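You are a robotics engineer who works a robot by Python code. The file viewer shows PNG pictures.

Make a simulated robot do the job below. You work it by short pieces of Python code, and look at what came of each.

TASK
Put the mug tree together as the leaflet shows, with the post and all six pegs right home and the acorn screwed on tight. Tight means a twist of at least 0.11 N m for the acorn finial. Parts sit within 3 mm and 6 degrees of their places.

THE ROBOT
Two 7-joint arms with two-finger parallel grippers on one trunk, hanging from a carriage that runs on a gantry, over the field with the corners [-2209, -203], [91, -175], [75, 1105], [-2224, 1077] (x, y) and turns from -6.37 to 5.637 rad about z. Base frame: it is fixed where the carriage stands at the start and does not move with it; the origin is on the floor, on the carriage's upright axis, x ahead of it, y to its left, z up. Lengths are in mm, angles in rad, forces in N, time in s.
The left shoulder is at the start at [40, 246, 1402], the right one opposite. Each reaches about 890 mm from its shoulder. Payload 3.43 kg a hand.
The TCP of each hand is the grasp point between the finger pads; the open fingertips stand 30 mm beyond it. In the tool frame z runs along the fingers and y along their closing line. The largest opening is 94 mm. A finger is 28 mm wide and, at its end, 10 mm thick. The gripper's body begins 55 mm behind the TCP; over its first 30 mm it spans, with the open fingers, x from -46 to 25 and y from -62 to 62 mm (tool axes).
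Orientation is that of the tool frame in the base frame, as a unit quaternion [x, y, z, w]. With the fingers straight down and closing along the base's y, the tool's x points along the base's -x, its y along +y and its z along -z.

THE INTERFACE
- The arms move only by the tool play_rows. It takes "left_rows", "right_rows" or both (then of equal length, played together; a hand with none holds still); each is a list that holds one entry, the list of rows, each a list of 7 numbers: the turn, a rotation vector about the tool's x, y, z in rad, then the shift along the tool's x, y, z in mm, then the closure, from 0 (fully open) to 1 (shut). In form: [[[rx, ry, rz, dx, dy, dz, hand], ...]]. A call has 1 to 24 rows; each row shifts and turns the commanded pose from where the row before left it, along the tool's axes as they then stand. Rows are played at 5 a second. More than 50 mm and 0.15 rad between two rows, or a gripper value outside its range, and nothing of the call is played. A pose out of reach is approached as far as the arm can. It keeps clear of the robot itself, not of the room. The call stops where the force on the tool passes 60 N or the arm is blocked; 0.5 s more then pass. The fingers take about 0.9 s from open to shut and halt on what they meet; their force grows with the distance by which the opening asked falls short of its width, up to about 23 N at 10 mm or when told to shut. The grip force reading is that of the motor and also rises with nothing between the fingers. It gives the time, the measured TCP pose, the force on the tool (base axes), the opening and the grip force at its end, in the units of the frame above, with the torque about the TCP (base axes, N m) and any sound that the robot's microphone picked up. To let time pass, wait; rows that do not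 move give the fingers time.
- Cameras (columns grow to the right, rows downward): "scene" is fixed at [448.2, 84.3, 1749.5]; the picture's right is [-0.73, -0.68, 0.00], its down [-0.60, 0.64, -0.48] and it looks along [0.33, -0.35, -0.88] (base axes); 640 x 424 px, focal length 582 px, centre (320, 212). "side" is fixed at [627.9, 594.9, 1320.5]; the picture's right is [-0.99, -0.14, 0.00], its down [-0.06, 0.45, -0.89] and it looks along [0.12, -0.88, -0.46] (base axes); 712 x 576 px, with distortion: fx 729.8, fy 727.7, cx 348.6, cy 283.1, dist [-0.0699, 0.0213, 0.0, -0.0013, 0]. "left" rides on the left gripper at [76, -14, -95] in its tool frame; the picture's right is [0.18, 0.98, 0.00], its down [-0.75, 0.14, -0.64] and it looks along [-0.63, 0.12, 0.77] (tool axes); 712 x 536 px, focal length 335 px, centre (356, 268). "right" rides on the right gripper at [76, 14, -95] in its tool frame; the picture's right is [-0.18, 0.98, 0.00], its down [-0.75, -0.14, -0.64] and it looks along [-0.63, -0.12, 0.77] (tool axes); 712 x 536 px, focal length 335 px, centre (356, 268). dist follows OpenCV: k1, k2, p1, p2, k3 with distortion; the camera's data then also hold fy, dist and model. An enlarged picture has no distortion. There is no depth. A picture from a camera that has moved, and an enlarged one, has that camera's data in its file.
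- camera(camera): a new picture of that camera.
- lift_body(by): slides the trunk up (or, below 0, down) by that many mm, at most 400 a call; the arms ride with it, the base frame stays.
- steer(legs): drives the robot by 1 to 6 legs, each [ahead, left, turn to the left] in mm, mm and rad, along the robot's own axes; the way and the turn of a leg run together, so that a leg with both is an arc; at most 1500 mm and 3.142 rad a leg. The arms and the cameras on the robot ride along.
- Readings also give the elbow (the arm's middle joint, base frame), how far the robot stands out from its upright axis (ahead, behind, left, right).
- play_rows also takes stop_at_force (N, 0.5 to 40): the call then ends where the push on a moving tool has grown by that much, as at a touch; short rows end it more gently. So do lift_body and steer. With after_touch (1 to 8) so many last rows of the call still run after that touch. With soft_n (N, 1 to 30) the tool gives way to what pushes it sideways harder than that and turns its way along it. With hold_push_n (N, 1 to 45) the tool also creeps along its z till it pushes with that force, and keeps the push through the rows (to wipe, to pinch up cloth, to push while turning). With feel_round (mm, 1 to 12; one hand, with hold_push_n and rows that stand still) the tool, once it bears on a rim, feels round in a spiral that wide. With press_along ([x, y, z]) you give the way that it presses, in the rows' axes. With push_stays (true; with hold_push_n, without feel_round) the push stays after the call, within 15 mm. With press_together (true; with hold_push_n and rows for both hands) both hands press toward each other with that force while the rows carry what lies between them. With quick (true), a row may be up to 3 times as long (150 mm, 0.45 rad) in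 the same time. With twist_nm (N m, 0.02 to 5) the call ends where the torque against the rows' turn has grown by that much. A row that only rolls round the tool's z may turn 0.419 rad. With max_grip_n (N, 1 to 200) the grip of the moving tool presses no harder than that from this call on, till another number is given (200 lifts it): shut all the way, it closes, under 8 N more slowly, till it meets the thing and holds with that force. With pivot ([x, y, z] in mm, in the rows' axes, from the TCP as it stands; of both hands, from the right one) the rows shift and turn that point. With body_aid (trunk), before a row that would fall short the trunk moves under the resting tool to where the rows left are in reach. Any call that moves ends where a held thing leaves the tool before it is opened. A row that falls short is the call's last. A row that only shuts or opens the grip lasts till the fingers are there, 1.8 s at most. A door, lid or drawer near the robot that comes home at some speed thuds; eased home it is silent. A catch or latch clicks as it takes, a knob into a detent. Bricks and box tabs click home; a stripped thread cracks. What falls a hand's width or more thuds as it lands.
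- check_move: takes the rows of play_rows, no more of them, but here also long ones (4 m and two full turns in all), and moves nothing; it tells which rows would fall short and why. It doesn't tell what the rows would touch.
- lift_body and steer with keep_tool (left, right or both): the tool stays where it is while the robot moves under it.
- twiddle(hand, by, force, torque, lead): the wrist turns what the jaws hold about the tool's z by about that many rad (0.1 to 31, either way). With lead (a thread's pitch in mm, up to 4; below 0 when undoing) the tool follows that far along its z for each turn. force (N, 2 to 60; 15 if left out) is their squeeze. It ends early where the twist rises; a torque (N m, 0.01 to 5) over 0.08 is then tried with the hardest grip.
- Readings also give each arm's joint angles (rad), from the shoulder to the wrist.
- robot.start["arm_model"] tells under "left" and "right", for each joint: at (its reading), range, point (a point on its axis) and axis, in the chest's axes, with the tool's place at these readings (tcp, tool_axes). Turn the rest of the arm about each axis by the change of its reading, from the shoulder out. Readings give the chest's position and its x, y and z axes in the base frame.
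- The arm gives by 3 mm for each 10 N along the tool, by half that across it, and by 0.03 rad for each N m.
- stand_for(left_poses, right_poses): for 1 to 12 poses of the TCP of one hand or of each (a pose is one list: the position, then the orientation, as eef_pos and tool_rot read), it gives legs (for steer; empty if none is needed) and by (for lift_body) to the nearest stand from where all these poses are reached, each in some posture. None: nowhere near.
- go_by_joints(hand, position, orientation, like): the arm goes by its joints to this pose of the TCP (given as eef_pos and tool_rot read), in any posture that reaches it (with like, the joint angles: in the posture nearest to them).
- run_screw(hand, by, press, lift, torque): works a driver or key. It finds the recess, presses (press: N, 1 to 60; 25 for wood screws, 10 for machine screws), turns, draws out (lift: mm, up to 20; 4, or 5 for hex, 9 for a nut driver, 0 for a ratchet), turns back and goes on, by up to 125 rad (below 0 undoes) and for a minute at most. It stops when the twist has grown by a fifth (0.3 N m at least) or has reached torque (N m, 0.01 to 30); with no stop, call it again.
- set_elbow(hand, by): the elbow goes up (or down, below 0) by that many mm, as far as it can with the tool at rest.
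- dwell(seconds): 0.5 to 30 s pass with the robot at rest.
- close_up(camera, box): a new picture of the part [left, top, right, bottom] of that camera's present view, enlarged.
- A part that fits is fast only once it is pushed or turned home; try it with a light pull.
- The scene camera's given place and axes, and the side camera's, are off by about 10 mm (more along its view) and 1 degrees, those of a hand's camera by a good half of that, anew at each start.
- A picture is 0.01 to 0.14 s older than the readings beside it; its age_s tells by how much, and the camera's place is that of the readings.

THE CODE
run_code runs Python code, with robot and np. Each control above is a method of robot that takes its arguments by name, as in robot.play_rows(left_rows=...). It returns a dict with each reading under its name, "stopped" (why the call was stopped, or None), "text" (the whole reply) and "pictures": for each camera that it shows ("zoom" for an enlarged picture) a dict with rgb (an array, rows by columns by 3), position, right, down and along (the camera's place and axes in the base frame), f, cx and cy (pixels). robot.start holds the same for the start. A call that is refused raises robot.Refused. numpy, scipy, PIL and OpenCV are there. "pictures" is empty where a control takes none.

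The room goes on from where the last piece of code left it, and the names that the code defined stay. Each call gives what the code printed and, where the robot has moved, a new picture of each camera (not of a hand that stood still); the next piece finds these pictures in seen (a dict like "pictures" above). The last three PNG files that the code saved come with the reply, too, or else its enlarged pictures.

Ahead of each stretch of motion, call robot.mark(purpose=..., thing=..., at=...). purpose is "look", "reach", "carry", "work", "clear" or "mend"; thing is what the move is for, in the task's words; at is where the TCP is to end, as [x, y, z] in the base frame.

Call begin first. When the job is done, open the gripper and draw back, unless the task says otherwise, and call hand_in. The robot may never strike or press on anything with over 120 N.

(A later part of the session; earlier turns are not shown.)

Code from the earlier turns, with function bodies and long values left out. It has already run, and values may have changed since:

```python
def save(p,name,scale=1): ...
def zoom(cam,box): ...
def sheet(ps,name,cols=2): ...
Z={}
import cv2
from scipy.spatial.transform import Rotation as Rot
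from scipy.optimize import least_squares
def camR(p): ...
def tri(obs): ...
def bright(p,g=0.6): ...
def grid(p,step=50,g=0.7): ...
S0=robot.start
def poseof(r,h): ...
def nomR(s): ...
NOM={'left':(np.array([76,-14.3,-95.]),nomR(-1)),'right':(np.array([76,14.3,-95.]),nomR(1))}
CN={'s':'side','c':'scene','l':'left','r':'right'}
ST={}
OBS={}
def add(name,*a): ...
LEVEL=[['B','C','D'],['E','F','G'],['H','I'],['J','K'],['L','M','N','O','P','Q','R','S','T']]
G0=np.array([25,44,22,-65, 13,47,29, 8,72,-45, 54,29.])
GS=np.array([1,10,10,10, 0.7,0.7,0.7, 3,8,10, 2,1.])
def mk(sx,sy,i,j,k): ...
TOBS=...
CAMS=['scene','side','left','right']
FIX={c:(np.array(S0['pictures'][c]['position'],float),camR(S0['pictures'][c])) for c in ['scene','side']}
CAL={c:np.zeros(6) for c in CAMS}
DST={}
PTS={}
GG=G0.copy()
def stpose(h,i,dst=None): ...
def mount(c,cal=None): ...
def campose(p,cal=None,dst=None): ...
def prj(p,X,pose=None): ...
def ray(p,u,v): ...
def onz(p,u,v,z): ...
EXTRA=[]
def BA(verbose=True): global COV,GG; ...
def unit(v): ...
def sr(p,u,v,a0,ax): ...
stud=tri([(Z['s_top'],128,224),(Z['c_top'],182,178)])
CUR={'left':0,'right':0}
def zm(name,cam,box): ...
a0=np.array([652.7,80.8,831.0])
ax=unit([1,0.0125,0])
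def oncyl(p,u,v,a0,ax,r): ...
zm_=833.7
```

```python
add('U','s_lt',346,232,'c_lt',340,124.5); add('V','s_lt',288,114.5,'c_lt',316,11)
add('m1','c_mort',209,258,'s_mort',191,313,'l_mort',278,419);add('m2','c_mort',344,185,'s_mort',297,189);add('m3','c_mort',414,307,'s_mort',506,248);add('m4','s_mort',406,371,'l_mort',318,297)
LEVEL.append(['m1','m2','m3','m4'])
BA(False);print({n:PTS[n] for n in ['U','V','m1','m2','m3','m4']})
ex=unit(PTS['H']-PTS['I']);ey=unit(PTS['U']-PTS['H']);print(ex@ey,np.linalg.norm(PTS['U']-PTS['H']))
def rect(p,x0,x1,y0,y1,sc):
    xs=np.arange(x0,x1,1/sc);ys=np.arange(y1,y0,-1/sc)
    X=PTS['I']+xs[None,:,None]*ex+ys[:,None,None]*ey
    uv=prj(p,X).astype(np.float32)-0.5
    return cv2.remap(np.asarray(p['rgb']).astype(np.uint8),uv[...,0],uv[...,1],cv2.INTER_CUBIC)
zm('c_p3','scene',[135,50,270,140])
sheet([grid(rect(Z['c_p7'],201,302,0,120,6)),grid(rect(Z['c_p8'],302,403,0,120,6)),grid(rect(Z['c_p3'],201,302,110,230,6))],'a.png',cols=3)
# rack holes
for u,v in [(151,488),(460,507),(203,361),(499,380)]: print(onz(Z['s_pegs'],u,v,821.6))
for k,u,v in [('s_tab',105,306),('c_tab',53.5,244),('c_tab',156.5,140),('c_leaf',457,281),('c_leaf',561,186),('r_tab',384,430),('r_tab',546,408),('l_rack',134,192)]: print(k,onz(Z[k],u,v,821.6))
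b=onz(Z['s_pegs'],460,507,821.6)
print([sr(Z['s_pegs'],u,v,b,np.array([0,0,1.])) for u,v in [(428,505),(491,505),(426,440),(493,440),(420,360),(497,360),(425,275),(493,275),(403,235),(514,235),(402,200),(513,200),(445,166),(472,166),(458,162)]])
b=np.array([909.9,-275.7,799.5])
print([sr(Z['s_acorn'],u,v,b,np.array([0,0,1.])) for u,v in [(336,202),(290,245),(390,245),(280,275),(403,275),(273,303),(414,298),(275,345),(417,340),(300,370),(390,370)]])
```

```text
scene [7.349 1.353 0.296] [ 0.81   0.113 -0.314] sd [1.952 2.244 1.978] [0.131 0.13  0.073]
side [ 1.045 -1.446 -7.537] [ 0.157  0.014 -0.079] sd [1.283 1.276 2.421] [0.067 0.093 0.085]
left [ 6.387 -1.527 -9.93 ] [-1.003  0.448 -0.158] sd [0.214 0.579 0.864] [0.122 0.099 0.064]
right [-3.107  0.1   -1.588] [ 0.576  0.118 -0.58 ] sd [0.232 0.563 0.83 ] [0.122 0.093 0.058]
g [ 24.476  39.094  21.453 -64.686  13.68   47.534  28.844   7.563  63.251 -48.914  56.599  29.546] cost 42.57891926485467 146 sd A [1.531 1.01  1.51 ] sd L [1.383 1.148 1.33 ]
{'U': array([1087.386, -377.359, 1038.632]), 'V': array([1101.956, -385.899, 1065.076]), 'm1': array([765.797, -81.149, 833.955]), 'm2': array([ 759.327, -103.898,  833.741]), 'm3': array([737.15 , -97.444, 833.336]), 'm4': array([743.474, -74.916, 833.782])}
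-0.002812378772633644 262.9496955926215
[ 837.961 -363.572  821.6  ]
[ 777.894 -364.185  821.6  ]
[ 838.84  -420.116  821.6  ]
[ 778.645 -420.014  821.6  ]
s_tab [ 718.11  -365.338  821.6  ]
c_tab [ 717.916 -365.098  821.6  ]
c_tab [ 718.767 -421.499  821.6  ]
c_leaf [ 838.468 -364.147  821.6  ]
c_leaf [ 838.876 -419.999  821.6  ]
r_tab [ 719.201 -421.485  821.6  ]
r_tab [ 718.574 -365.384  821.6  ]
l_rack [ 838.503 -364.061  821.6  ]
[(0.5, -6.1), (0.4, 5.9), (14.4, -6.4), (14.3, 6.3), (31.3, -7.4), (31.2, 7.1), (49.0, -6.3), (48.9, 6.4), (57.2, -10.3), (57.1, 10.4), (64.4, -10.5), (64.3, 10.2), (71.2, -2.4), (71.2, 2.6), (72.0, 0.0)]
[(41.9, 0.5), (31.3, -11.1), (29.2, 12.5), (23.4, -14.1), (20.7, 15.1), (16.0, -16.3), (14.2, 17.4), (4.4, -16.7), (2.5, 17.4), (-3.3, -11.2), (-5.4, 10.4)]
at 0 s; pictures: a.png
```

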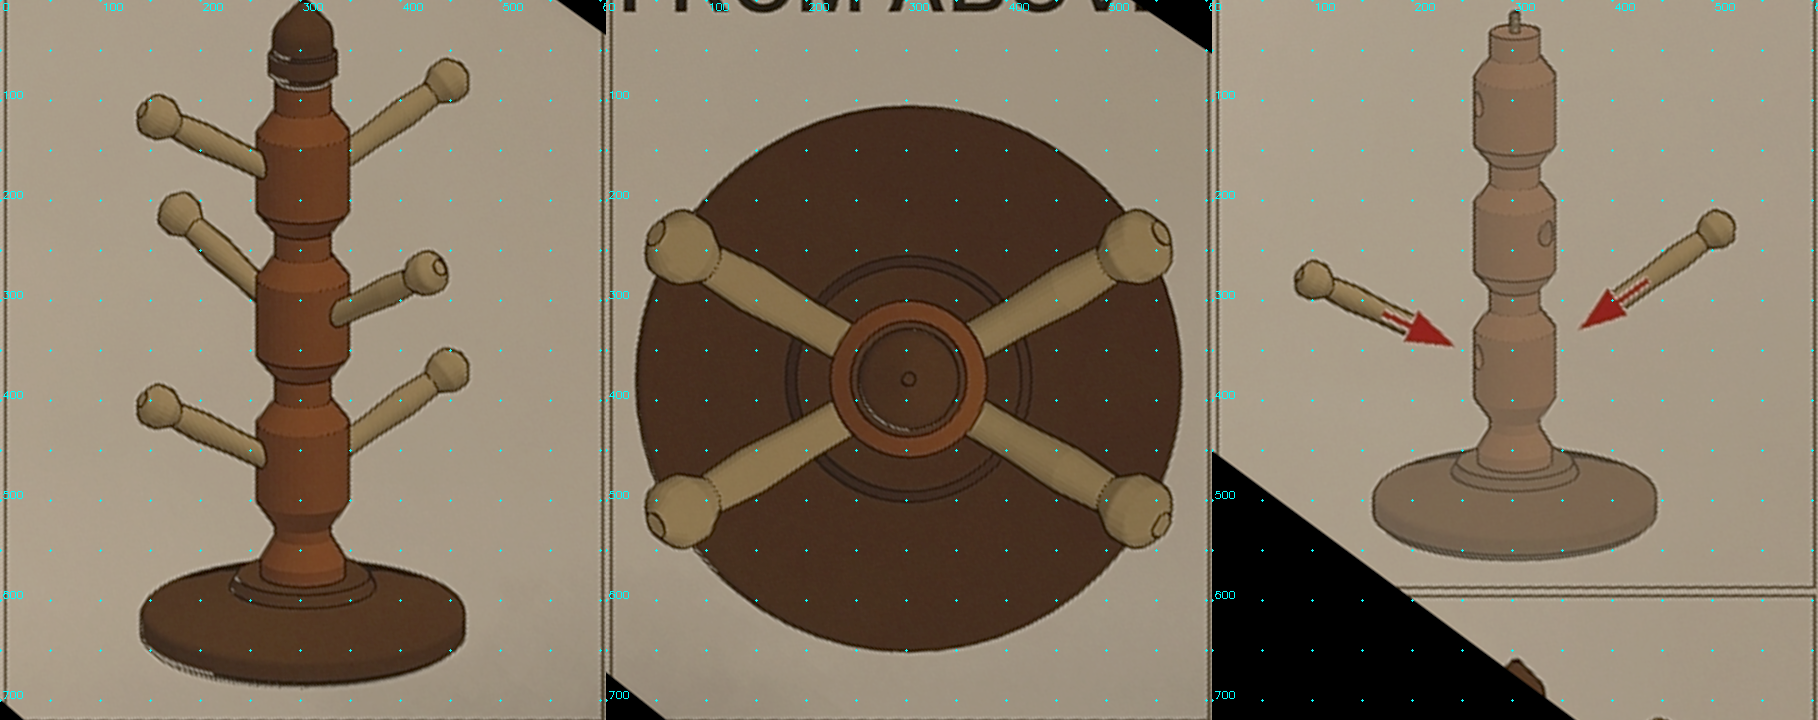

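```python
for c in ['scene','left','right']:
    Z[c+'0']=dict(S0['pictures'][c],cam=c,st=dict(CUR))
print('wall foot',onz(Z['scene0'],488,357,0),onz(Z['scene0'],414,297,0),onz(Z['right0'],277,48,0),onz(Z['right0'],268,0,0),onz(Z['right0'],325,218,0))
print('table far corner',onz(Z['c_lt'],495,322,799.5))
print('left cam in side pic',prj(Z['s_hand'],campose(Z['left0'])[0]),prj(Z['s_hand'],[499,17,1187]), mount('left')[0],mount('right')[0])
T,Q=stpose('left',0)
for u,v in [(255,153),(193,279)]:
    o,d=ray(Z['l_f2'],u,v);o=Q.T@(o-T);d=Q.T@d;print('ridge end',o+d*(47.5-o[1])/d[1])
for u,v in [(490,325),(500,285),(83,270),(83,392),(130,170),(345,200),(325,300),(152,300)]:
    o,d=ray(Z['s_hand'],u,v);o=Q.T@(o-T);d=Q.T@d;print((u,v),o+d*(0-o[1])/d[1])
AM=S0['arm_model']
def rv(v): return Rot.from_rotvec(v).as_matrix()
def rod(a,t):
    K=np.array([[0,-a[2],a[1]],[a[2],0,-a[0]],[-a[1],a[0],0]]);return np.eye(3)+np.sin(t)*K+(1-np.cos(t))*K@K
MD={h:dict(at=np.array(m['at']),rng=np.array(m['range']),pt=np.array(m['point']),ax=np.array([unit(a) for a in m['axis']]),tcp=np.array(m['tcp']),R=np.array(m['tool_axes']).T) for h,m in AM.items()}
def fk(h,q,full=False):
    m=MD[h];R=np.eye(3);t=np.zeros(3);P=[];A=[]
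    for i in range(7):
        P.append(R@m['pt'][i]+t);A.append(R@m['ax'][i])
        Ri=rod(m['ax'][i],q[i]-m['at'][i]);t=t+R@(m['pt'][i]-Ri@m['pt'][i]);R=R@Ri
    if full: return R@m['tcp']+t,R@m['R'],np.array(P),np.array(A)
    return R@m['tcp']+t,R@m['R']
def Rz(a): return rod([0,0,1],a)
def ik(h,T,Q,body,q0,it=60,bias=0.0):
    Rb=Rz(body[3]);T=Rb.T@(np.array(T)-body[:3]);Q=Rb.T@Q;q=np.array(q0,float);m=MD[h];lo,hi=m['rng'].T
    for k in range(it):
        t,R,P,A=fk(h,q,True)
        e=np.r_[(T-t)/300,Rot.from_matrix(Q@R.T).as_rotvec()]
        if np.linalg.norm(e)<2e-4 and (bias==0 or k>8): break
        J=np.r_[np.cross(A,t-P).T/300,A.T];free=np.ones(7,bool)
        g=bias*(np.exp(-(q-lo)/0.2)-np.exp(-(hi-q)/0.2))
        for _ in range(4):
            Jf=J*free;Ji=Jf.T@np.linalg.inv(Jf@Jf.T+1e-3*np.eye(6));dq=Ji@e+(np.eye(7)-Ji@Jf)@(g*free)*(k<=8)
            bad=((q+dq<lo)&(dq<0)&(q<lo+1e-6))|((q+dq>hi)&(dq>0)&(q>hi-1e-6))
            if not bad.any(): break
            free&=~bad
        q=np.clip(q+dq*min(1,0.3/np.abs(dq).max()),lo,hi)
    return q,np.linalg.norm(e)*300,(Rb@P.T).T+body[:3]
d2r=np.pi/180
RDOWN=np.array([[-1,0,0],[0,1,0],[0,0,-1.]])
def Rpitch(az,pitch): # tool z at azimuth az, pitched down; camera side (x) below/behind
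    return Rz(az*d2r)@rod([0,1,0],-(90-pitch)*d2r)@RDOWN
def slerp(R0,R1,s): return rv(s*Rot.from_matrix(R1@R0.T).as_rotvec())@R0
TREE=np.array([751.5,-89.4,833.7]); PHI=50; Z0=20; SG=31
def pegdir(az): return np.array([np.cos(30*d2r)*np.cos(az*d2r),np.cos(30*d2r)*np.sin(az*d2r),np.sin(30*d2r)])
def Rins(az,spin):
    # minimal rotation of the pick pose (tool azimuth az+90+spin) that tips the peg to azimuth az
    p=pegdir(az);k=unit(np.cross([0,0,1],p));return rod(k,60*d2r)@Rpitch(az+90+spin,90-PHI)
def simpath(h,q,poses,body,n=10,bias=0.05):
    for (nm,T1,R1) in poses:
        t,R=fk(h,q);T0=Rz(body[3])@t+body[:3];R0=Rz(body[3])@R;me=0
        for s in np.linspace(0,1,n+1)[1:]:
            q,e,P=ik(h,T0+(np.array(T1)-T0)*s,slerp(R0,R1,s),body,q,bias=bias);me=max(me,e)
        print(h,nm,'err %.1f/%.1f'%(e,me),np.round(q,2),'elb',np.round(P[3]),'wr',np.round(P[5]))
    return q
PEGS=[(718.3,-365.2),(719,-421.4),(778.3,-364.6),(779,-420.7),(838.4,-364.1),(839,-420.1)]
for body in [np.array([86,-110,1210,0.]),np.array([86,-165,1210,0.])]:
    print(body)
    ql=simpath('left',MD['left']['at'],[('pick',[783,82,846],RDOWN),('up',[783,82,900],RDOWN),('above',[737,-85,1000],Rpitch(-15.7,0)),('ins',[737,-85,964],Rpitch(-15.7,0)),('top',[751.5,-89.4,1107],Rpitch(-15.7,90))],body)
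    ps=[]
    for i in [0,5]:
        R=Rpitch(-5,40);ps.append(('peg%d'%i,np.r_[PEGS[i],852.6]-Z0*R[:,2],R))
        R=Rins(255,0);ps.append(('ins%d'%i,TREE+[0,0,52+75*(i//2)]+pegdir(255)*(26.56+SG)-Z0*R[:,2],R))
    qr=simpath('right',MD['right']['at'],ps,body)
print(Rins(255,0))
```

```text
wall foot [ 395.722 -624.24     0.   ] [ 679.426 -621.359    0.   ] [ 405.469 -648.278    0.   ] [ 287.763 -635.874    0.   ] [1032.873 -644.532    0.   ]
table far corner [1188.665 -501.844  799.5  ]
left cam in side pic [499.673 264.873] [466.483 281.486] [  84.602   -9.422 -101.627] [ 77.502  11.422 -96.281]
ridge end [11.107 47.5    5.827]
ridge end [-11.739  47.5     5.626]
(490, 325) [ 82.729   0.    -84.469]
(500, 285) [ 83.594   0.    -97.414]
(83, 270) [-48.033   0.    -97.56 ]
(83, 392) [-45.245   0.    -56.391]
(130, 170) [ -35.383    0.    -129.808]
(345, 200) [  32.212    0.    -122.437]
(325, 300) [ 30.182   0.    -90.596]
(152, 300) [-24.944   0.    -88.524]
[  86. -110. 1210.    0.]
left pick err 0.0/0.0 [ 0.97 -0.06 -0.03  0.66 -0.09 -1.63  0.16] elb [ 422.  115. 1044.] wr [ 783.   82. 1036.]
left up err 0.0/0.0 [ 0.98 -0.07 -0.01  0.79 -0.12 -1.77  0.19] elb [ 425.  113. 1049.] wr [ 783.   82. 1090.]
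left above err 0.0/0.0 [ 0.4   0.19 -0.72  1.7   0.37 -0.45  0.25] elb [280. 179. 910.] wr [ 554.  -34. 1000.]
left ins err 0.0/0.0 [ 0.4   0.22 -0.78  1.63  0.42 -0.37  0.31] elb [278. 187. 910.] wr [554. -34. 964.]
left top err 0.0/6.0 [ 1.53 -0.39 -0.37  0.3   0.98 -2.01 -0.8 ] elb [ 437.   -2. 1226.] wr [ 751.  -89. 1297.]
right peg0 err 31.6/31.6 [-1.15  2.57  0.46  1.87 -0.28 -0.66  2.67] elb [ 404. -529. 1303.] wr [ 548. -373. 1012.]
right ins0 err 117.2/117.2 [-1.15  2.57  0.53  2.01  0.37 -0.71  3.  ] elb [ 404. -527. 1304.] wr [ 517. -297. 1055.]
right peg5 err 73.0/73.0 [-1.15  2.57  0.42  1.56 -0.18 -0.36  2.58] elb [ 404. -530. 1302.] wr [ 634. -437. 1040.]
right ins5 err 64.2/64.2 [-1.15  2.57  0.75  2.    0.27 -0.81  3.  ] elb [ 406. -523. 1309.] wr [ 532. -252. 1108.]
[  86. -165. 1210.    0.]
left pick err 0.0/0.0 [ 0.96  0.01  0.02  0.69 -0.11 -1.65  0.1 ] elb [ 421.   85. 1040.] wr [ 783.   82. 1036.]
left up err 0.0/0.0 [ 0.97  0.    0.04  0.81 -0.14 -1.78  0.11] elb [ 424.   83. 1046.] wr [ 783.   82. 1090.]
left above err 0.0/0.0 [ 0.24  0.08 -0.38  1.78  0.09 -0.41  0.13] elb [235.  96. 888.] wr [ 554.  -34. 1000.]
left ins err 0.0/0.0 [ 0.25  0.16 -0.48  1.71  0.17 -0.33  0.2 ] elb [236. 121. 890.] wr [554. -34. 964.]
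left top err 0.0/22.5 [ 1.62 -0.35 -0.4   0.11  1.24 -2.01 -1.15] elb [ 438.  -46. 1253.] wr [ 751.  -89. 1297.]
right peg0 err 58.9/58.9 [-1.15  2.57  0.56  1.91 -0.36 -0.67  2.7 ] elb [ 405. -582. 1305.] wr [ 540. -398. 1028.]
right ins0 err 151.6/151.6 [-1.15  2.57  0.61  2.04  0.31 -0.7   3.  ] elb [ 405. -581. 1306.] wr [ 513. -333. 1069.]
right peg5 err 91.1/91.1 [-1.15  2.57  0.51  1.62 -0.25 -0.41  2.58] elb [ 404. -583. 1304.] wr [ 625. -457. 1048.]
right ins5 err 94.3/94.3 [-1.15  2.57  0.82  2.02  0.2  -0.79  3.  ] elb [ 406. -577. 1311.] wr [ 526. -292. 1124.]
[[-0.449  0.129  0.884]
 [ 0.807  0.483  0.339]
 [-0.383  0.866 -0.321]]
at 0 s; pictures: none, as the robot has not moved
```

```python
zm('s_w','side',[480,440,648,576]);zm('c_w','scene',[450,305,570,385]);zm('r_w','right',[220,0,326,80]);zm('s_w2','side',[560,70,712,193])
sheet([grid(Z[k]) for k in ['s_w','c_w','r_w','s_w2']],'a.png')
zm('s_cam','side',[590,70,712,169]);zm('c_cam','scene',[220,320,376,424]);sheet([grid(Z[k],g=0.5) for k in ['s_cam','c_cam']],'b.png')
```

```text
at 0 s; pictures: a.png, b.png
```

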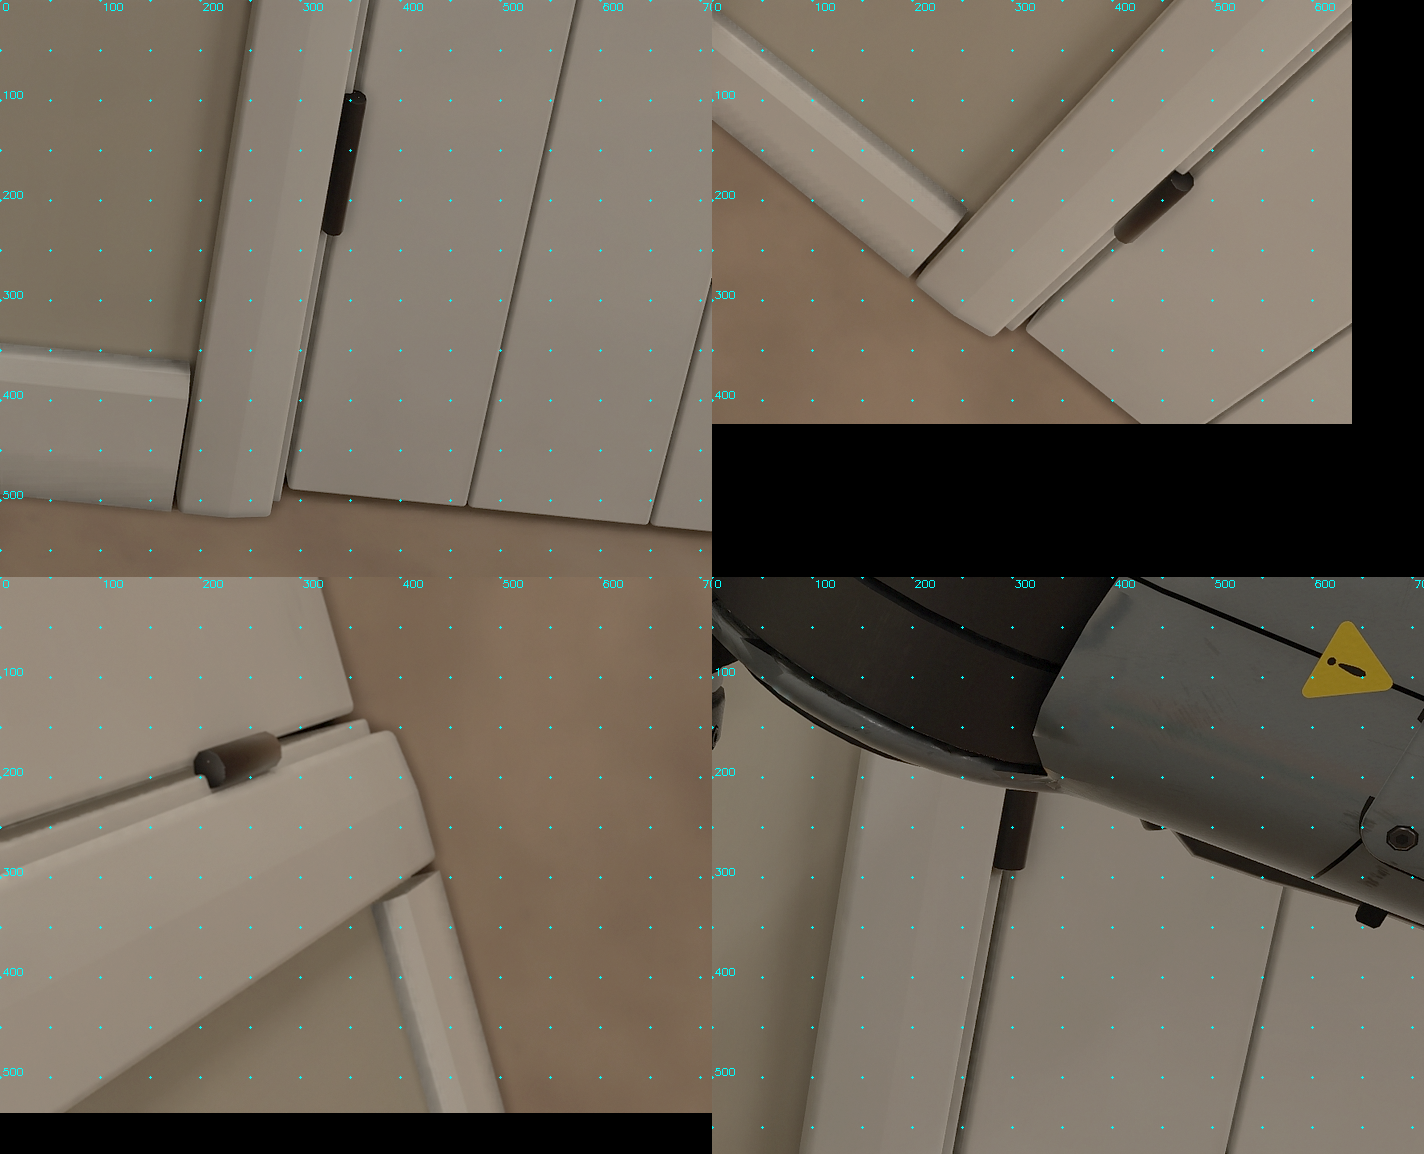

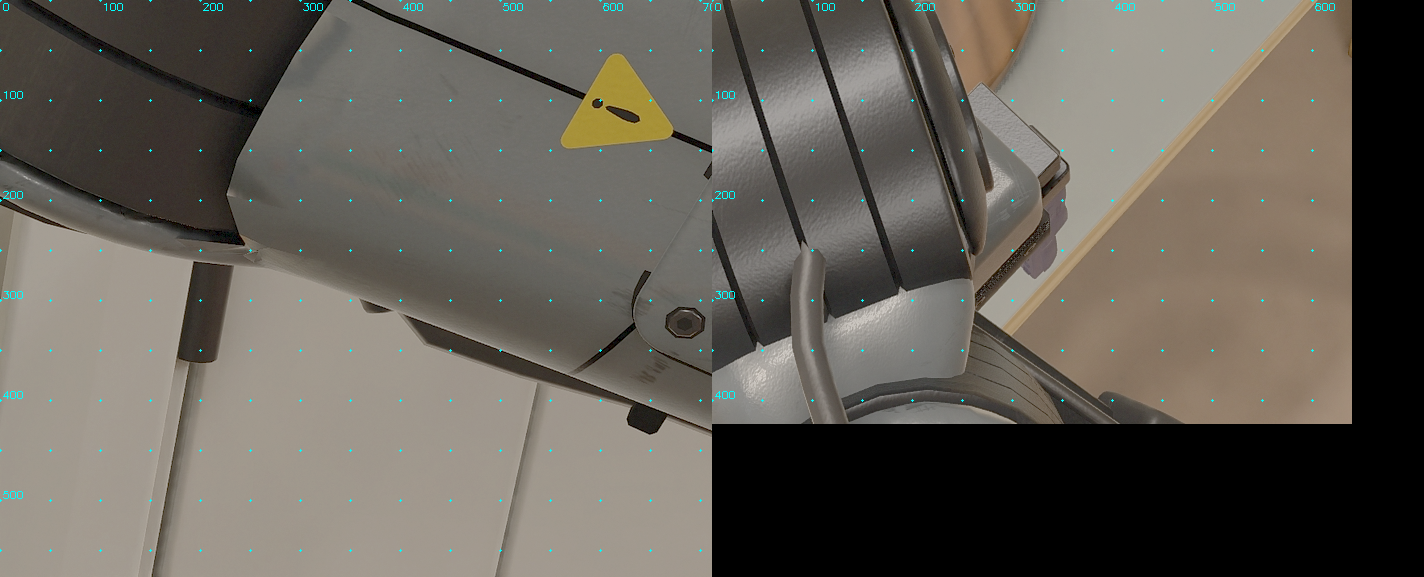

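```python
add('w1','s_w',355,96,'c_w',470,182,'r_w',209,190)
add('w2','s_w',289,489,'c_w',315,329,'r_w',354,134)
add('w3','s_w',172,510,'c_w',199,276,'r_w',438,295)
BA(False);print({n:PTS[n] for n in ['w1','w2','w3','A','E','G','m1','m3','L','t1']})
def allq(h,T,R,body,n=40):
    rs=np.random.RandomState(0);out=[]
    for i in range(n):
        q0=np.array([rs.uniform(-0.8,1.5),rs.uniform(-0.3,1.3),rs.uniform(-1.2,1.2),rs.uniform(0.5,2),0,rs.uniform(-1.5,0),rs.uniform(-1,1)])
        q,e,P=ik(h,T,R,body,q0)
        if e<0.5: out.append((np.min(np.minimum(q-MD[h]['rng'][:,0],MD[h]['rng'][:,1]-q)),q,P))
    out.sort(key=lambda o:-o[0]);return out
for body in [np.array([86,-100,1300,0.]),np.array([86,-100,1340,0.]),np.array([86,-80,1320,-0.12]),np.array([86,-40,1320,-0.2])]:
    print(body)
    o=allq('left',[751.5,-89.4,1107],Rpitch(-15,90),body,15)
    for m,q,P in o[:2]: print(' L',round(m,2),q,P[3])
    ps=[]
    for i in [0,5]:
        R=Rpitch(-5,40);ps.append(('peg%d'%i,np.r_[PEGS[i],852.6]-Z0*R[:,2],R))
        R=Rins(255,0);ps.append(('ins%d'%i,TREE+[0,0,52+75*(i//2)]+pegdir(255)*(26.56+SG)-Z0*R[:,2],R))
    qr=simpath('right',[0.2,0.1,0,1.5,0,-0.7,0],ps,body)
```

```text
scene [ 9.958 -0.213 -0.016] [ 0.727 -0.047 -0.301] sd [1.225 1.454 1.898] [0.089 0.083 0.073]
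side [ 0.665 -1.421 -8.562] [ 0.121  0.007 -0.086] sd [1.2   1.159 2.231] [0.061 0.084 0.081]
left [ 6.256 -1.381 -9.946] [-0.99   0.496 -0.163] sd [0.206 0.564 0.848] [0.118 0.093 0.061]
right [-2.976  0.3   -1.571] [ 0.63   0.074 -0.583] sd [0.228 0.538 0.818] [0.104 0.088 0.058]
g [ 24.11   39.262  21.547 -64.618  13.665  47.507  28.712   7.59   61.88  -48.395  55.991  29.889] cost 48.68623104598789 155 sd A [1.376 0.989 1.347] sd L [1.305 1.105 1.236]
{'w1': array([ 336.688, -632.246,  290.522]), 'w2': array([ 333.805, -638.417,    2.098]), 'w3': array([ 398.841, -621.388,   -5.657]), 'A': array([ 861.949, -348.989,  820.333]), 'E': array([ 688.59 , -344.297,  798.253]), 'G': array([ 610.916, -508.879,  798.1  ]), 'm1': array([766.361, -81.132, 833.037]), 'm3': array([737.662, -97.531, 832.36 ]), 'L': array([872.16 , 118.405, 832.831]), 't1': array([652.716,  91.013, 840.565])}
[  86. -100. 1300.    0.]
 L 0.05 [ 1.124 -0.329 -0.138  0.806 -0.037 -1.957  0.128] [ 427.309   32.599 1190.166]
 L 0.05 [ 1.125 -0.327 -0.159  0.807  0.015 -1.957  0.086] [ 427.343   32.759 1190.095]
right peg0 err 0.0/0.0 [ 0.12  0.12 -0.12  1.6   0.09 -0.85  0.16] elb [ 198. -383.  969.] wr [ 558. -351.  988.]
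right ins0 err 0.0/0.0 [ 0.13 -0.16 -0.17  1.52 -0.14 -0.45  1.03] elb [ 199. -286.  973.] wr [ 553. -209.  982.]
right peg5 err 0.0/0.0 [ 0.58  0.36 -0.41  1.04 -0.17 -0.64  0.66] elb [ 325. -454. 1046.] wr [ 679. -406.  988.]
right ins5 err 0.0/0.0 [ 0.28 -0.01 -0.33  1.82 -0.1  -0.84  1.29] elb [ 247. -333.  982.] wr [ 553. -209. 1132.]
[  86. -100. 1340.    0.]
 L 0.09 [ 1.074 -0.316 -0.224  0.786  0.162 -1.89  -0.033] [ 421.69    34.158 1214.421]
 L 0.08 [ 1.073 -0.317 -0.218  0.788  0.144 -1.89  -0.019] [ 421.62    34.272 1214.154]
right peg0 err 0.0/0.0 [ 0.12  0.11 -0.12  1.49  0.09 -0.74  0.16] elb [ 198. -380. 1009.] wr [ 558. -351.  988.]
right ins0 err 0.0/0.0 [ 0.13 -0.16 -0.15  1.41 -0.15 -0.34  1.01] elb [ 201. -286. 1014.] wr [ 553. -209.  982.]
right peg5 err 0.0/0.0 [ 0.59  0.32 -0.44  0.89 -0.12 -0.53  0.63] elb [ 332. -440. 1086.] wr [ 679. -406.  988.]
right ins5 err 0.0/0.0 [ 0.23 -0.01 -0.33  1.76 -0.08 -0.73  1.25] elb [ 232. -332. 1017.] wr [ 553. -209. 1132.]
[  86.    -80.   1320.     -0.12]
right peg0 err 0.0/0.0 [ 0.22  0.08 -0.18  1.43  0.03 -0.77  0.15] elb [ 196. -363.  996.] wr [ 558. -351.  988.]
right ins0 err 0.0/0.0 [ 0.19 -0.19 -0.21  1.37 -0.2  -0.39  1.01] elb [ 197. -271. 1000.] wr [ 553. -209.  982.]
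right peg5 err 0.0/0.0 [ 0.75  0.23 -0.54  0.73 -0.17 -0.48  0.63] elb [ 333. -420. 1093.] wr [ 679. -406.  988.]
right ins5 err 0.0/0.0 [ 0.32 -0.04 -0.39  1.7  -0.17 -0.75  1.32] elb [ 232. -321. 1008.] wr [ 553. -209. 1132.]
[  86.   -40.  1320.    -0.2]
right peg0 err 0.0/0.0 [ 0.29  0.07 -0.16  1.33 -0.07 -0.74  0.15] elb [ 197. -333. 1005.] wr [ 558. -351.  988.]
right ins0 err 0.0/0.0 [ 0.23 -0.2  -0.16  1.32 -0.31 -0.39  1.  ] elb [ 195. -239. 1005.] wr [ 553. -209.  982.]
right peg5 err 0.0/0.0 [ 0.92  0.12 -0.56  0.38 -0.21 -0.31  0.56] elb [ 352. -368. 1137.] wr [ 679. -406.  988.]
right ins5 err 0.0/0.0 [ 0.36 -0.05 -0.35  1.65 -0.31 -0.72  1.37] elb [ 224. -292. 1013.] wr [ 553. -209. 1132.]
at 0 s; pictures: none, as the robot has not moved
```

```python
LAST=S0; LOG=[]
def bodyof(r):
    A=np.array(r['chest axes']);return np.r_[r['chest position'],np.arctan2(A[0][1],A[0][0])]
def est(r,h,show=False):
    t,R=poseof(r,h);b=bodyof(r);tf,Rf=fk(h,r[h+'_joint angles']);tf=Rz(b[3])@tf+b[:3];Rf=Rz(b[3])@Rf
    if show: print(h,'eef',t,'fk-eef',tf-t,'rot',Rot.from_matrix(Rf@R.T).as_rotvec())
    return t,R
def note(r,hands=('left','right'),quiet=False):
    global LAST
    LAST=r;LOG.append(r)
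    for h in hands:
        CUR[h]=max(i for (g,i) in ST if g==h)+1;ST[(h,CUR[h])]=est(r,h,not quiet)
        if not quiet: print('   F',r[h+'_ft_force'],'M',r[h+'_moment'],'w',r[h+'_grip_width'],'g',r[h+'_finger_force'],'q',r[h+'_joint angles'],'elb',r[h+'_elbow'])
    known=('time_s','left_','right_','trunk','robot x','stands','chest')
    print('t',r['time_s'],'stopped',r['stopped'],'|',[l for l in r['text'].split('\n') if not l.startswith(known)],'body',bodyof(r),'out',r['stands out'])
    return r
robot.mark(purpose='reach',thing='post',at=[660,93,1092])
r=note(robot.steer(legs=[[84,62,0]]));print(r['text'])
body=bodyof(r)
RT=np.array([590,-175,1195.]);RR=Rpitch(20,45)
qg,e,P=ik('right',RT,RR,body,[0.2,0.1,0,1.7,0,-0.9,0]);print(qg,e,P[3])
q0=np.array(r['right_joint angles'])
for s in np.linspace(0,1,11):
    t,R,P,A=fk('right',q0+(qg-q0)*s,True);print(round(s,1),t+body[:3],P[3]+body[:3],P[5]+body[:3])
```

```text
left eef [ 656.7   93.  1091.7] fk-eef [ 0.389 -0.721 -0.41 ] rot [-0.    -0.001 -0.   ]
   F [-1.0, 0.8, 0.4] M [0.01, -0.01, 0.04] w 94.0 g 0.0 q [0.635, -0.253, -0.264, 1.332, -0.094, -2.009, 0.447] elb [337.0, 214.8, 1155.5]
right eef [ 476.5 -322.6 1157.1] fk-eef [ 0.965 -0.531 -0.075] rot [-0.     0.    -0.001]
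   F [0.4, -1.1, -0.3] M [0.03, 0.02, -0.01] w 94.1 g 0.0 q [-0.597, 2.145, 0.379, 2.114, -1.077, 0.25, 2.456] elb [254.6, -460.8, 1547.5]
t 1.4 stopped None | [] body [  82.      60.8   1401.1      0.001] out [627.0, 94.0, 316.0, 609.0]
time_s: 1.4
left_eef_pos: [656.7, 93.0, 1091.7]
left_tool_rot: [-0.001, 1.0, 0.0, 0.0]
left_ft_force: [-1.0, 0.8, 0.4]
left_moment: [0.01, -0.01, 0.04]
left_grip_width: 94.0
left_finger_force: 0.0
left_joint angles: [0.635, -0.253, -0.264, 1.332, -0.094, -2.009, 0.447]
left_elbow: [337.0, 214.8, 1155.5]
right_eef_pos: [476.5, -322.6, 1157.1]
right_tool_rot: [0.0, 1.0, 0.0, 0.0]
right_ft_force: [0.4, -1.1, -0.3]
right_moment: [0.03, 0.02, -0.01]
right_grip_width: 94.1
right_finger_force: 0.0
right_joint angles: [-0.597, 2.145, 0.379, 2.114, -1.077, 0.25, 2.456]
right_elbow: [254.6, -460.8, 1547.5]
trunk travel left (down, up): [-635.0, 146.0]
robot x, y, heading: [80.7, 60.7, 0.008]
stands out: [627.0, 94.0, 316.0, 609.0]
chest position: [82.0, 60.8, 1401.1]
chest axes: [[1.0, 0.0011, 0.0002], [-0.0011, 1.0, 0.0001], [-0.0002, -0.0001, 1.0]]
[ 0.25  -0.391  0.259  2.276  0.111 -1.778 -0.774] 0.022489151929739718 [ 229.835  -63.546 1102.125]
0.0 [ 477.042 -323.566 1157.025] [ 254.983 -463.599 1545.025] [ 477.114 -323.484 1347.025]
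0.1 [ 520.287 -322.444 1161.391] [ 205.033 -503.43  1489.168] [ 463.293 -348.803 1340.715]
0.2 [ 561.042 -326.016 1179.666] [ 162.618 -522.751 1419.479] [ 451.46  -363.469 1330.296]
0.3 [ 592.84  -337.994 1205.194] [ 132.114 -520.317 1341.757] [ 443.154 -368.172 1318.258]
0.4 [ 611.742 -356.978 1228.147] [ 116.125 -496.285 1262.863] [ 438.984 -364.03  1306.917]
0.5 [ 617.874 -376.253 1239.37 ] [ 115.215 -452.205 1190.001] [ 438.795 -352.356 1298.189]
0.6 [ 615.087 -385.501 1234.384] [ 127.875 -390.919 1129.953] [ 441.882 -334.453 1293.496]
0.7 [ 608.841 -374.005 1215.934] [ 150.751 -316.382 1088.353] [ 447.194 -311.494 1293.796]
0.8 [ 603.206 -334.422 1193.906] [ 179.077 -233.399 1069.088] [ 453.484 -284.464 1299.677]
0.9 [ 598.347 -265.917 1182.425] [ 207.283 -147.324 1073.884] [ 459.391 -254.19  1311.475]
1.0 [ 589.733 -175.575 1194.994] [ 229.698  -63.708 1102.125] [ 463.46  -221.434 1329.353]
at 1 s; pictures: scene, right, left, side
```

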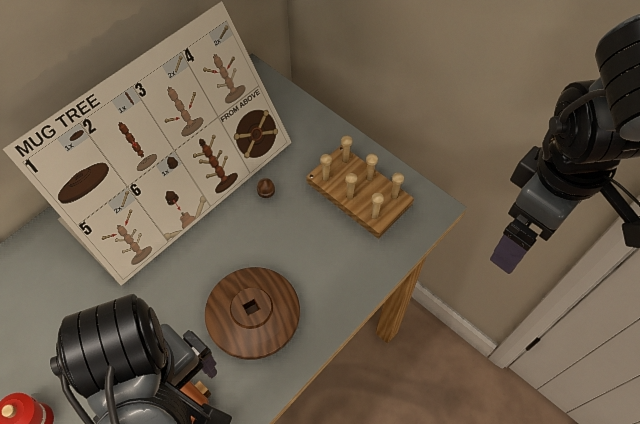

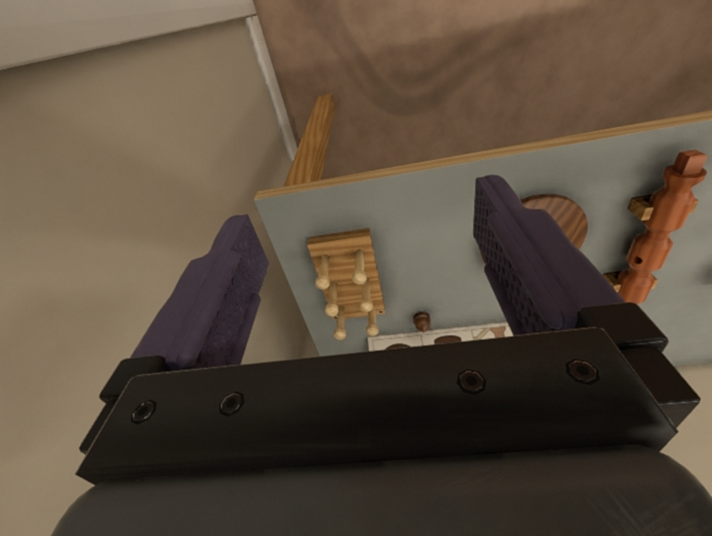

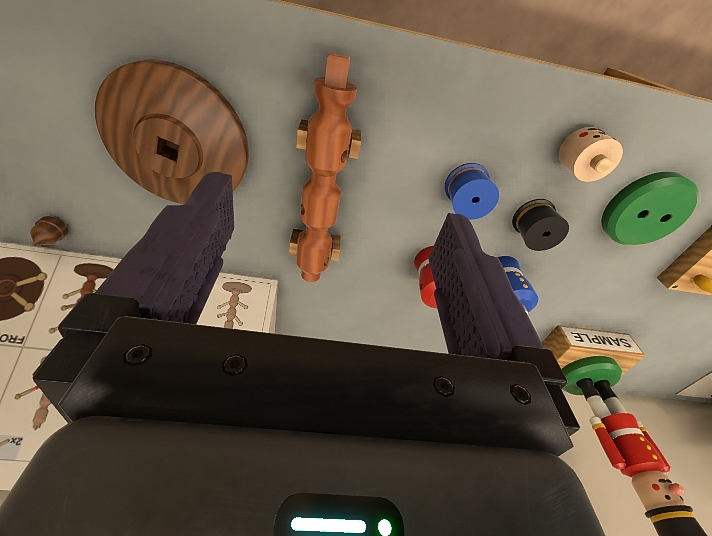

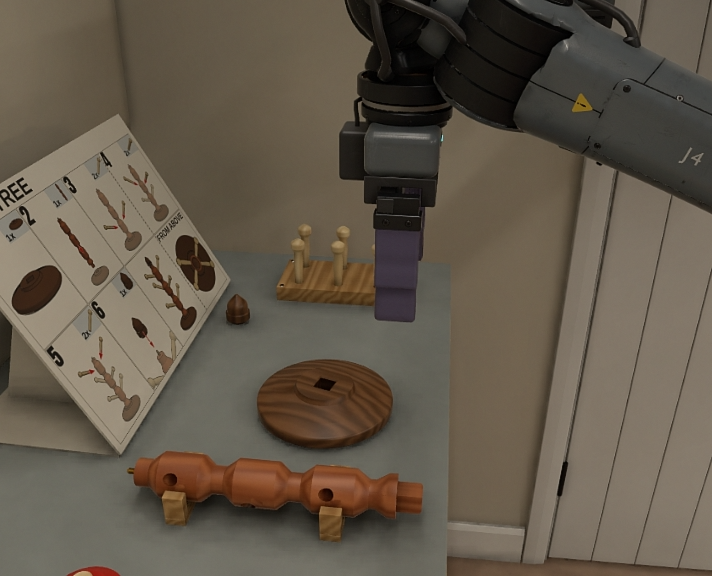

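```python
SZ={'scene':(640,424),'side':(712,576),'left':(712,536),'right':(712,536)}
def full(cam):
    p=dict(S0['pictures'][cam]);p.update(cam=cam,st=dict(CUR));return p
def zat(name,cam,X,mag=6):
    p=full(cam);uv=prj(p,X)
    if cam=='side':
        n=(uv-[p['cx'],p['cy']])/p['f'];r2=n@n;uv=n*(1-0.0699*r2+0.0213*r2*r2)*[p['f'],p['fy']]+[p['cx'],p['cy']]
    W,H=SZ[cam];w,h=int(round(W/mag)),int(round(H/mag))
    l=int(np.clip(round(uv[0]-w/2),0,W-w));t=int(np.clip(round(uv[1]-h/2),0,H-h))
    return zm(name,cam,[l,t,l+w,t+h])
for h in ['left','right']:
    p=seen[h];t,R=poseof(LAST,h);print(h,R.T@(p['position']-t), robot.camera(camera=h)['pictures'][h]['position']-p['position'])
zat('l1_m','left',TREE);zat('l1_t','left',[680,82,835],5);zat('l1_u','left',[880,60,830],4.5);zat('r1_r','right',[770,-380,830],4.5);zat('r1_p','right',[700,82,835],5);zat('c1_m','scene',TREE,8)
sheet([grid(Z[k]) for k in ['l1_m','l1_t','l1_u','c1_m']],'a.png')
zat('s1_f','side',[657,145,1100],4.5);zat('c1_f','scene',[477,-265,1170],6)
sheet([grid(Z[k]) for k in ['r1_r','r1_p','s1_f','c1_f']],'b.png')
```

```text
left [ 76.029 -14.648 -94.9  ] [0. 0. 0.]
right [ 75.5  15.5 -95.4] [0. 0. 0.]
at 1 s; pictures: a.png, b.png
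```

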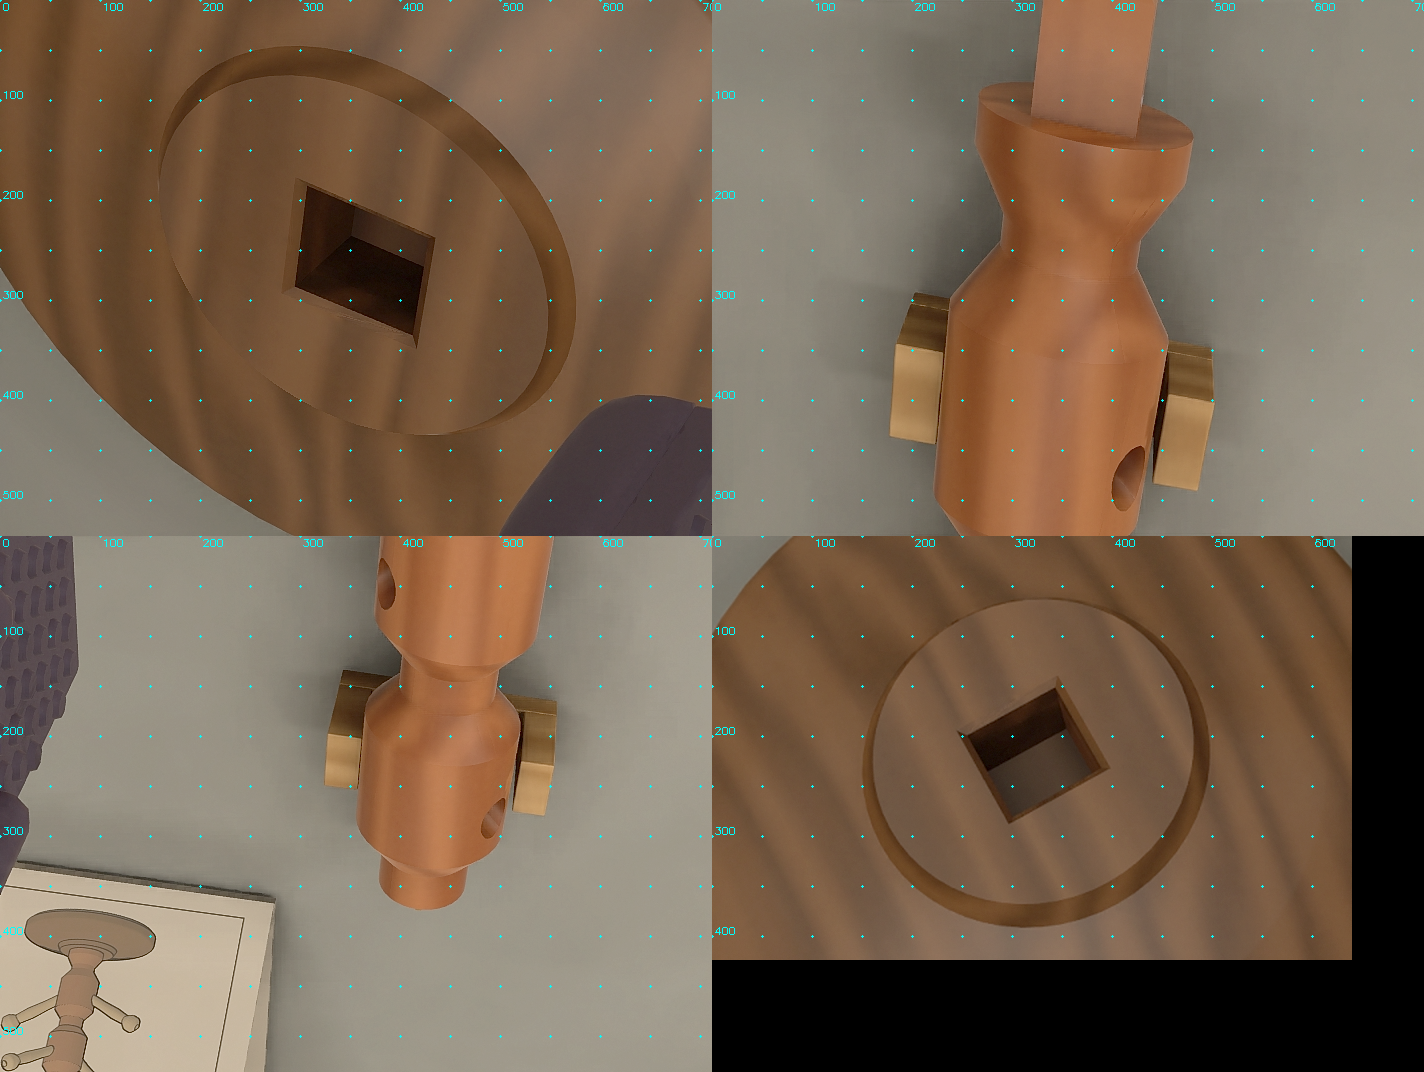

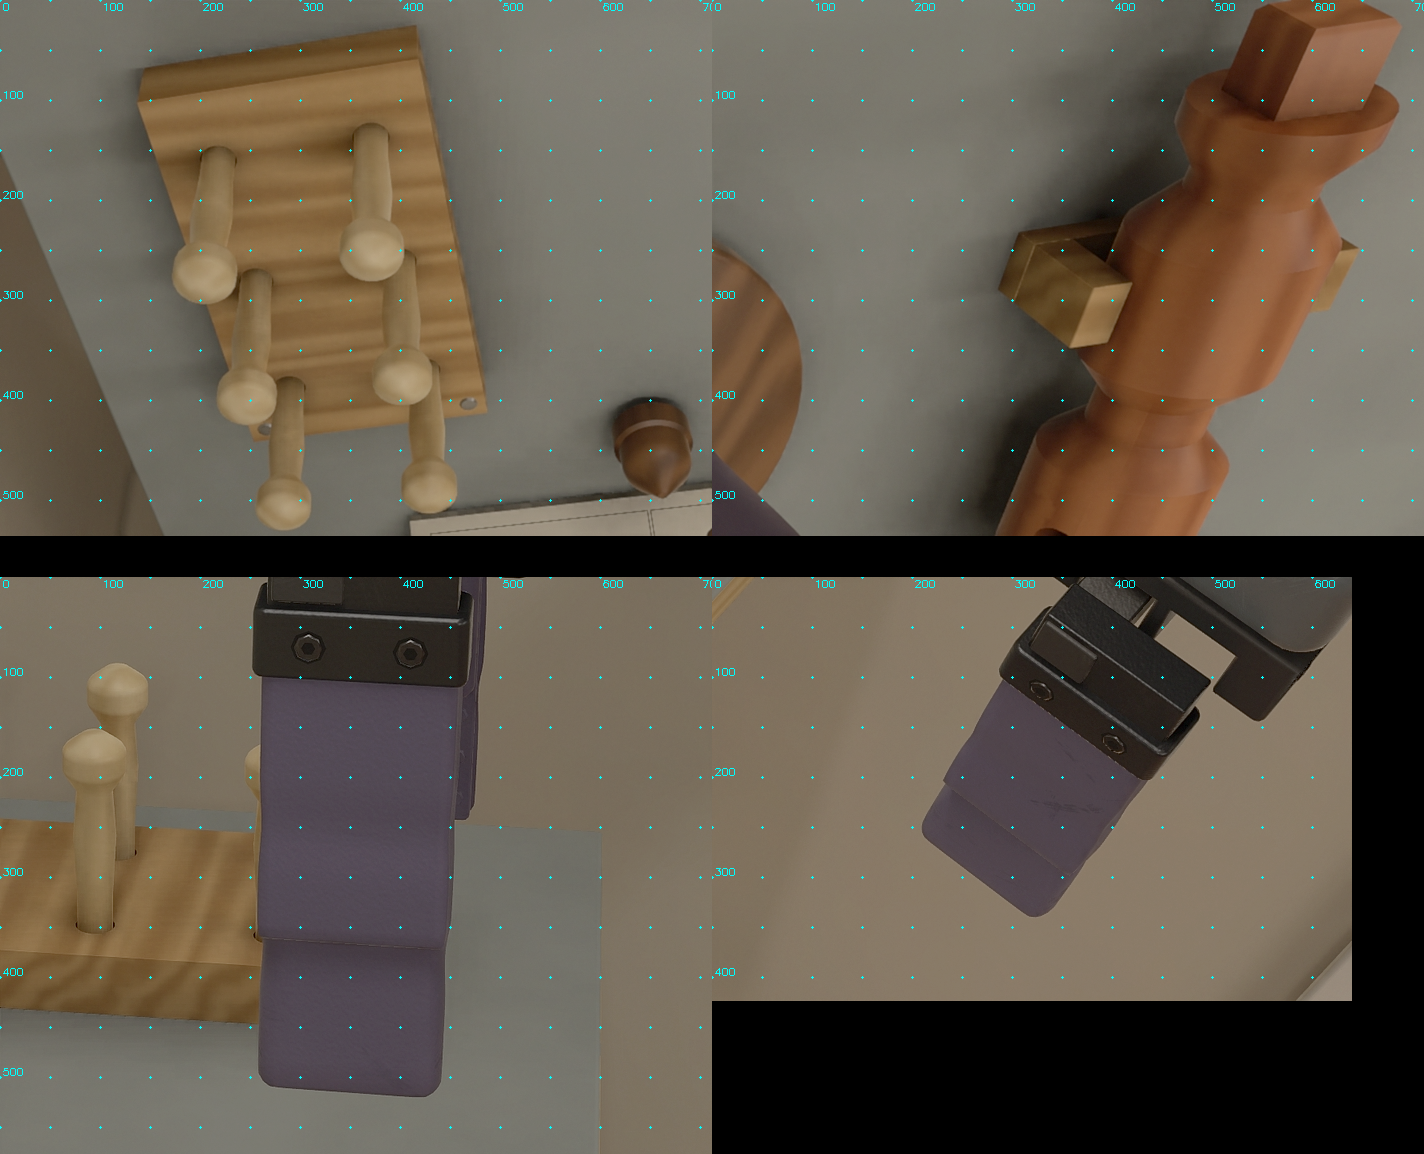

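```python
def est(r,h,show=False):
    t,R=poseof(r,h);A=np.array(r['chest axes']).T;u,s,vt=np.linalg.svd(A);A=u@vt
    tf,Rf=fk(h,r[h+'_joint angles']);tf=A@tf+r['chest position'];Rf=A@Rf
    p=robot.camera(camera=h)['pictures'][h];Rc=camR(p)@NOM[h][1].T;tc=p['position']-Rc@NOM[h][0]
    tm=(t+tf+tc)/3;Rm=Rot.from_matrix([R,Rf,Rc]).mean([0.5,1,1]).as_matrix()
    if show: print(h,np.round(tm,1),'d eef/fk/cam',np.round(t-tm,1),np.round(tf-tm,1),np.round(tc-tm,1),'rot mrad',np.round(1000*Rot.from_matrix(Rf@Rm.T).as_rotvec(),1),np.round(1000*Rot.from_matrix(Rc@Rm.T).as_rotvec(),1))
    return tm,Rm
for h in ['left','right']: ST[(h,CUR[h])]=est(LAST,h,True)
add('m1','l1_m',417,349,'c1_m',244,194);add('m2','l1_m',282,292,'c1_m',347,139);add('m3','l1_m',298,178,'c1_m',398,231);add('m4','l1_m',435,238,'c1_m',297,287)
add('t2','l1_t',319,116,'r1_p',563,119);add('t1','l1_t',425,135,'r1_p',646,111)
add('T','l1_t',184,342,'r1_p',385,287);add('S','l1_t',178,436,'r1_p',357,347);add('R','l1_t',502,404,'r1_p',646,249);add('Q','l1_t',485,490);add('hlow','l1_t',416.5,479)
add('P','l1_u',329,196);add('O','l1_u',325,248);add('M','l1_u',555,229);add('L','l1_u',544,280);add('N','l1_u',513,275);add('I','l1_u',244,382);add('K','l1_u',274,367);add('htop','l1_u',493,282);add('hmid','l1_u',386.5,48)
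add('A','r1_r',468.5,403);add('B','r1_r',487,412);add('C','r1_r',420,58);add('D','r1_r',138,102);add('E','r1_r',416,25);add('J','r1_r',410,521)
TOBS+=[('s1_f',308,71.5,'left',mk(-1,1,7,8,9),1.5),('s1_f',410,77,'left',mk(1,1,7,8,9),1.5),('s1_f',349,515,'left',mk(0,1,7,10,11),3),('c1_f',329,114,'right',mk(-1,1,7,8,9),1.5),('c1_f',401,167,'right',mk(1,1,7,8,9),1.5)]
EXTRA.append(lambda P:(P['w3'][2]-0)/1.5)
BA(False);print({n:PTS[n] for n in ['w3','A','C','E','G','m1','m2','m3','m4','L','O','Q','S','t1','t2','hlow','hmid','htop']})
print({k:np.round(v,3).tolist() for k,v in DST.items()})
def quat(R): return [float(x) for x in Rot.from_matrix(R).as_quat()]
RT=np.array([610,-185,1165.]);RR=Rpitch(15,45)
qg,e,P=ik('right',RT,RR,body,[0.2,0.0,-0.1,1.9,0,-1.4,0],bias=0.05);print(qg,e,P[3])
robot.mark(purpose='reach',thing='pegs',at=RT.tolist())
r=note(robot.go_by_joints(hand='right',position=RT.tolist(),orientation=quat(RR),like=qg.tolist()))
```

```text
left [ 656.8   92.6 1091.6] d eef/fk/cam [-0.1  0.4  0.1] [ 0.3 -0.3 -0.1] [-0.2 -0.1 -0. ] rot mrad [-0.2 -0.8  0.3] [ 0.1  0.8 -0.7]
right [ 477.  -322.4 1157.2] d eef/fk/cam [-0.5 -0.2 -0.1] [ 0.5 -0.7 -0.2] [-0.   0.9  0.3] rot mrad [ 0.3 -0.1 -0.6] [-0.5  0.   0.4]
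scene [10.121  1.134  1.982] [ 0.765 -0.046 -0.269] sd [1.02  1.257 1.334] [0.079 0.073 0.06 ]
side [ 0.975 -0.877 -6.219] [ 0.169  0.032 -0.048] sd [0.867 1.033 1.32 ] [0.05  0.07  0.072]
left [  6.333  -1.49  -10.019] [-1.027  0.47  -0.147] sd [0.183 0.527 0.759] [0.1   0.078 0.055]
right [-3.14   0.203 -1.672] [ 0.601  0.16  -0.609] sd [0.204 0.508 0.741] [0.09  0.071 0.051]
g [ 24.312  39.203  21.512 -64.7    13.684  47.542  28.751   7.491  63.625 -48.908  56.595  29.576] cost 76.0009907600307 236 sd A [0.858 0.722 0.948] sd L [0.761 0.73  0.892]
{'w3': array([ 399.512, -618.749,   -0.322]), 'A': array([ 860.611, -347.982,  821.471]), 'C': array([ 687.767, -342.834,  821.538]), 'E': array([ 687.956, -343.301,  799.316]), 'G': array([ 610.411, -507.515,  799.132]), 'm1': array([765.599, -81.062, 833.839]), 'm2': array([ 759.111, -103.865,  833.544]), 'm3': array([736.979, -97.351, 833.163]), 'm4': array([743.299, -74.845, 833.641]), 'L': array([871.112, 117.811, 833.688]), 'O': array([871.867,  50.195, 833.621]), 'Q': array([721.146, 116.088, 833.77 ]), 'S': array([721.977,  48.511, 833.624]), 't1': array([652.507,  90.403, 840.845]), 't2': array([652.663,  70.626, 840.76 ]), 'hlow': array([717.626, 100.471, 842.931]), 'hmid': array([793.353,  62.456, 840.609]), 'htop': array([867.506, 102.052, 842.814])}
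{('left', 0): [0.065, -0.175, -0.38, 0.0, 0.0, 0.0], ('right', 0): [0.157, 0.318, -0.363, 0.0, 0.0, -0.0], ('left', 1): [-0.081, -0.02, 0.11, 0.0, -0.0, -0.0], ('right', 1): [-0.085, -0.086, 0.769, -0.0, -0.0, 0.0]}
[ 0.22  -0.384  0.282  2.2    0.047 -1.639 -0.673] 0.030383995483243362 [ 220.885  -66.522 1097.872]
left [ 657.2   92.8 1091.6] d eef/fk/cam [-0.3  0.3 -0.1] [ 0.6 -0.3  0.4] [-0.3 -0.  -0.2] rot mrad [ 0.2 -1.4 -0.4] [-0.   1.2 -0.3]
   F [0.6, 0.2, -0.4] M [0.01, -0.03, 0.03] w 94.0 g 0.0 q [0.637, -0.25, -0.271, 1.332, -0.079, -2.009, 0.436] elb [340.3, 217.0, 1157.8]
right [ 610.9 -184.2 1164.8] d eef/fk/cam [ 0.5  0.7 -0.1] [ 0.2 -0.4 -0.4] [-0.6 -0.2  0.6] rot mrad [ 0.  -0.1 -0. ] [-0.7 -0.2 -0. ]
   F [-0.2, 0.3, 0.3] M [-0.02, 0.02, 0.01] w 94.1 g 0.0 q [0.686, 0.991, -0.611, 2.142, -1.185, -0.702, 1.911] elb [268.7, -455.6, 1262.1]
t 4.8 stopped None | [] body [  82.3     61.    1401.2      0.001] out [627.0, 94.0, 316.0, 604.0]
at 5 s; pictures: scene, right, side
```

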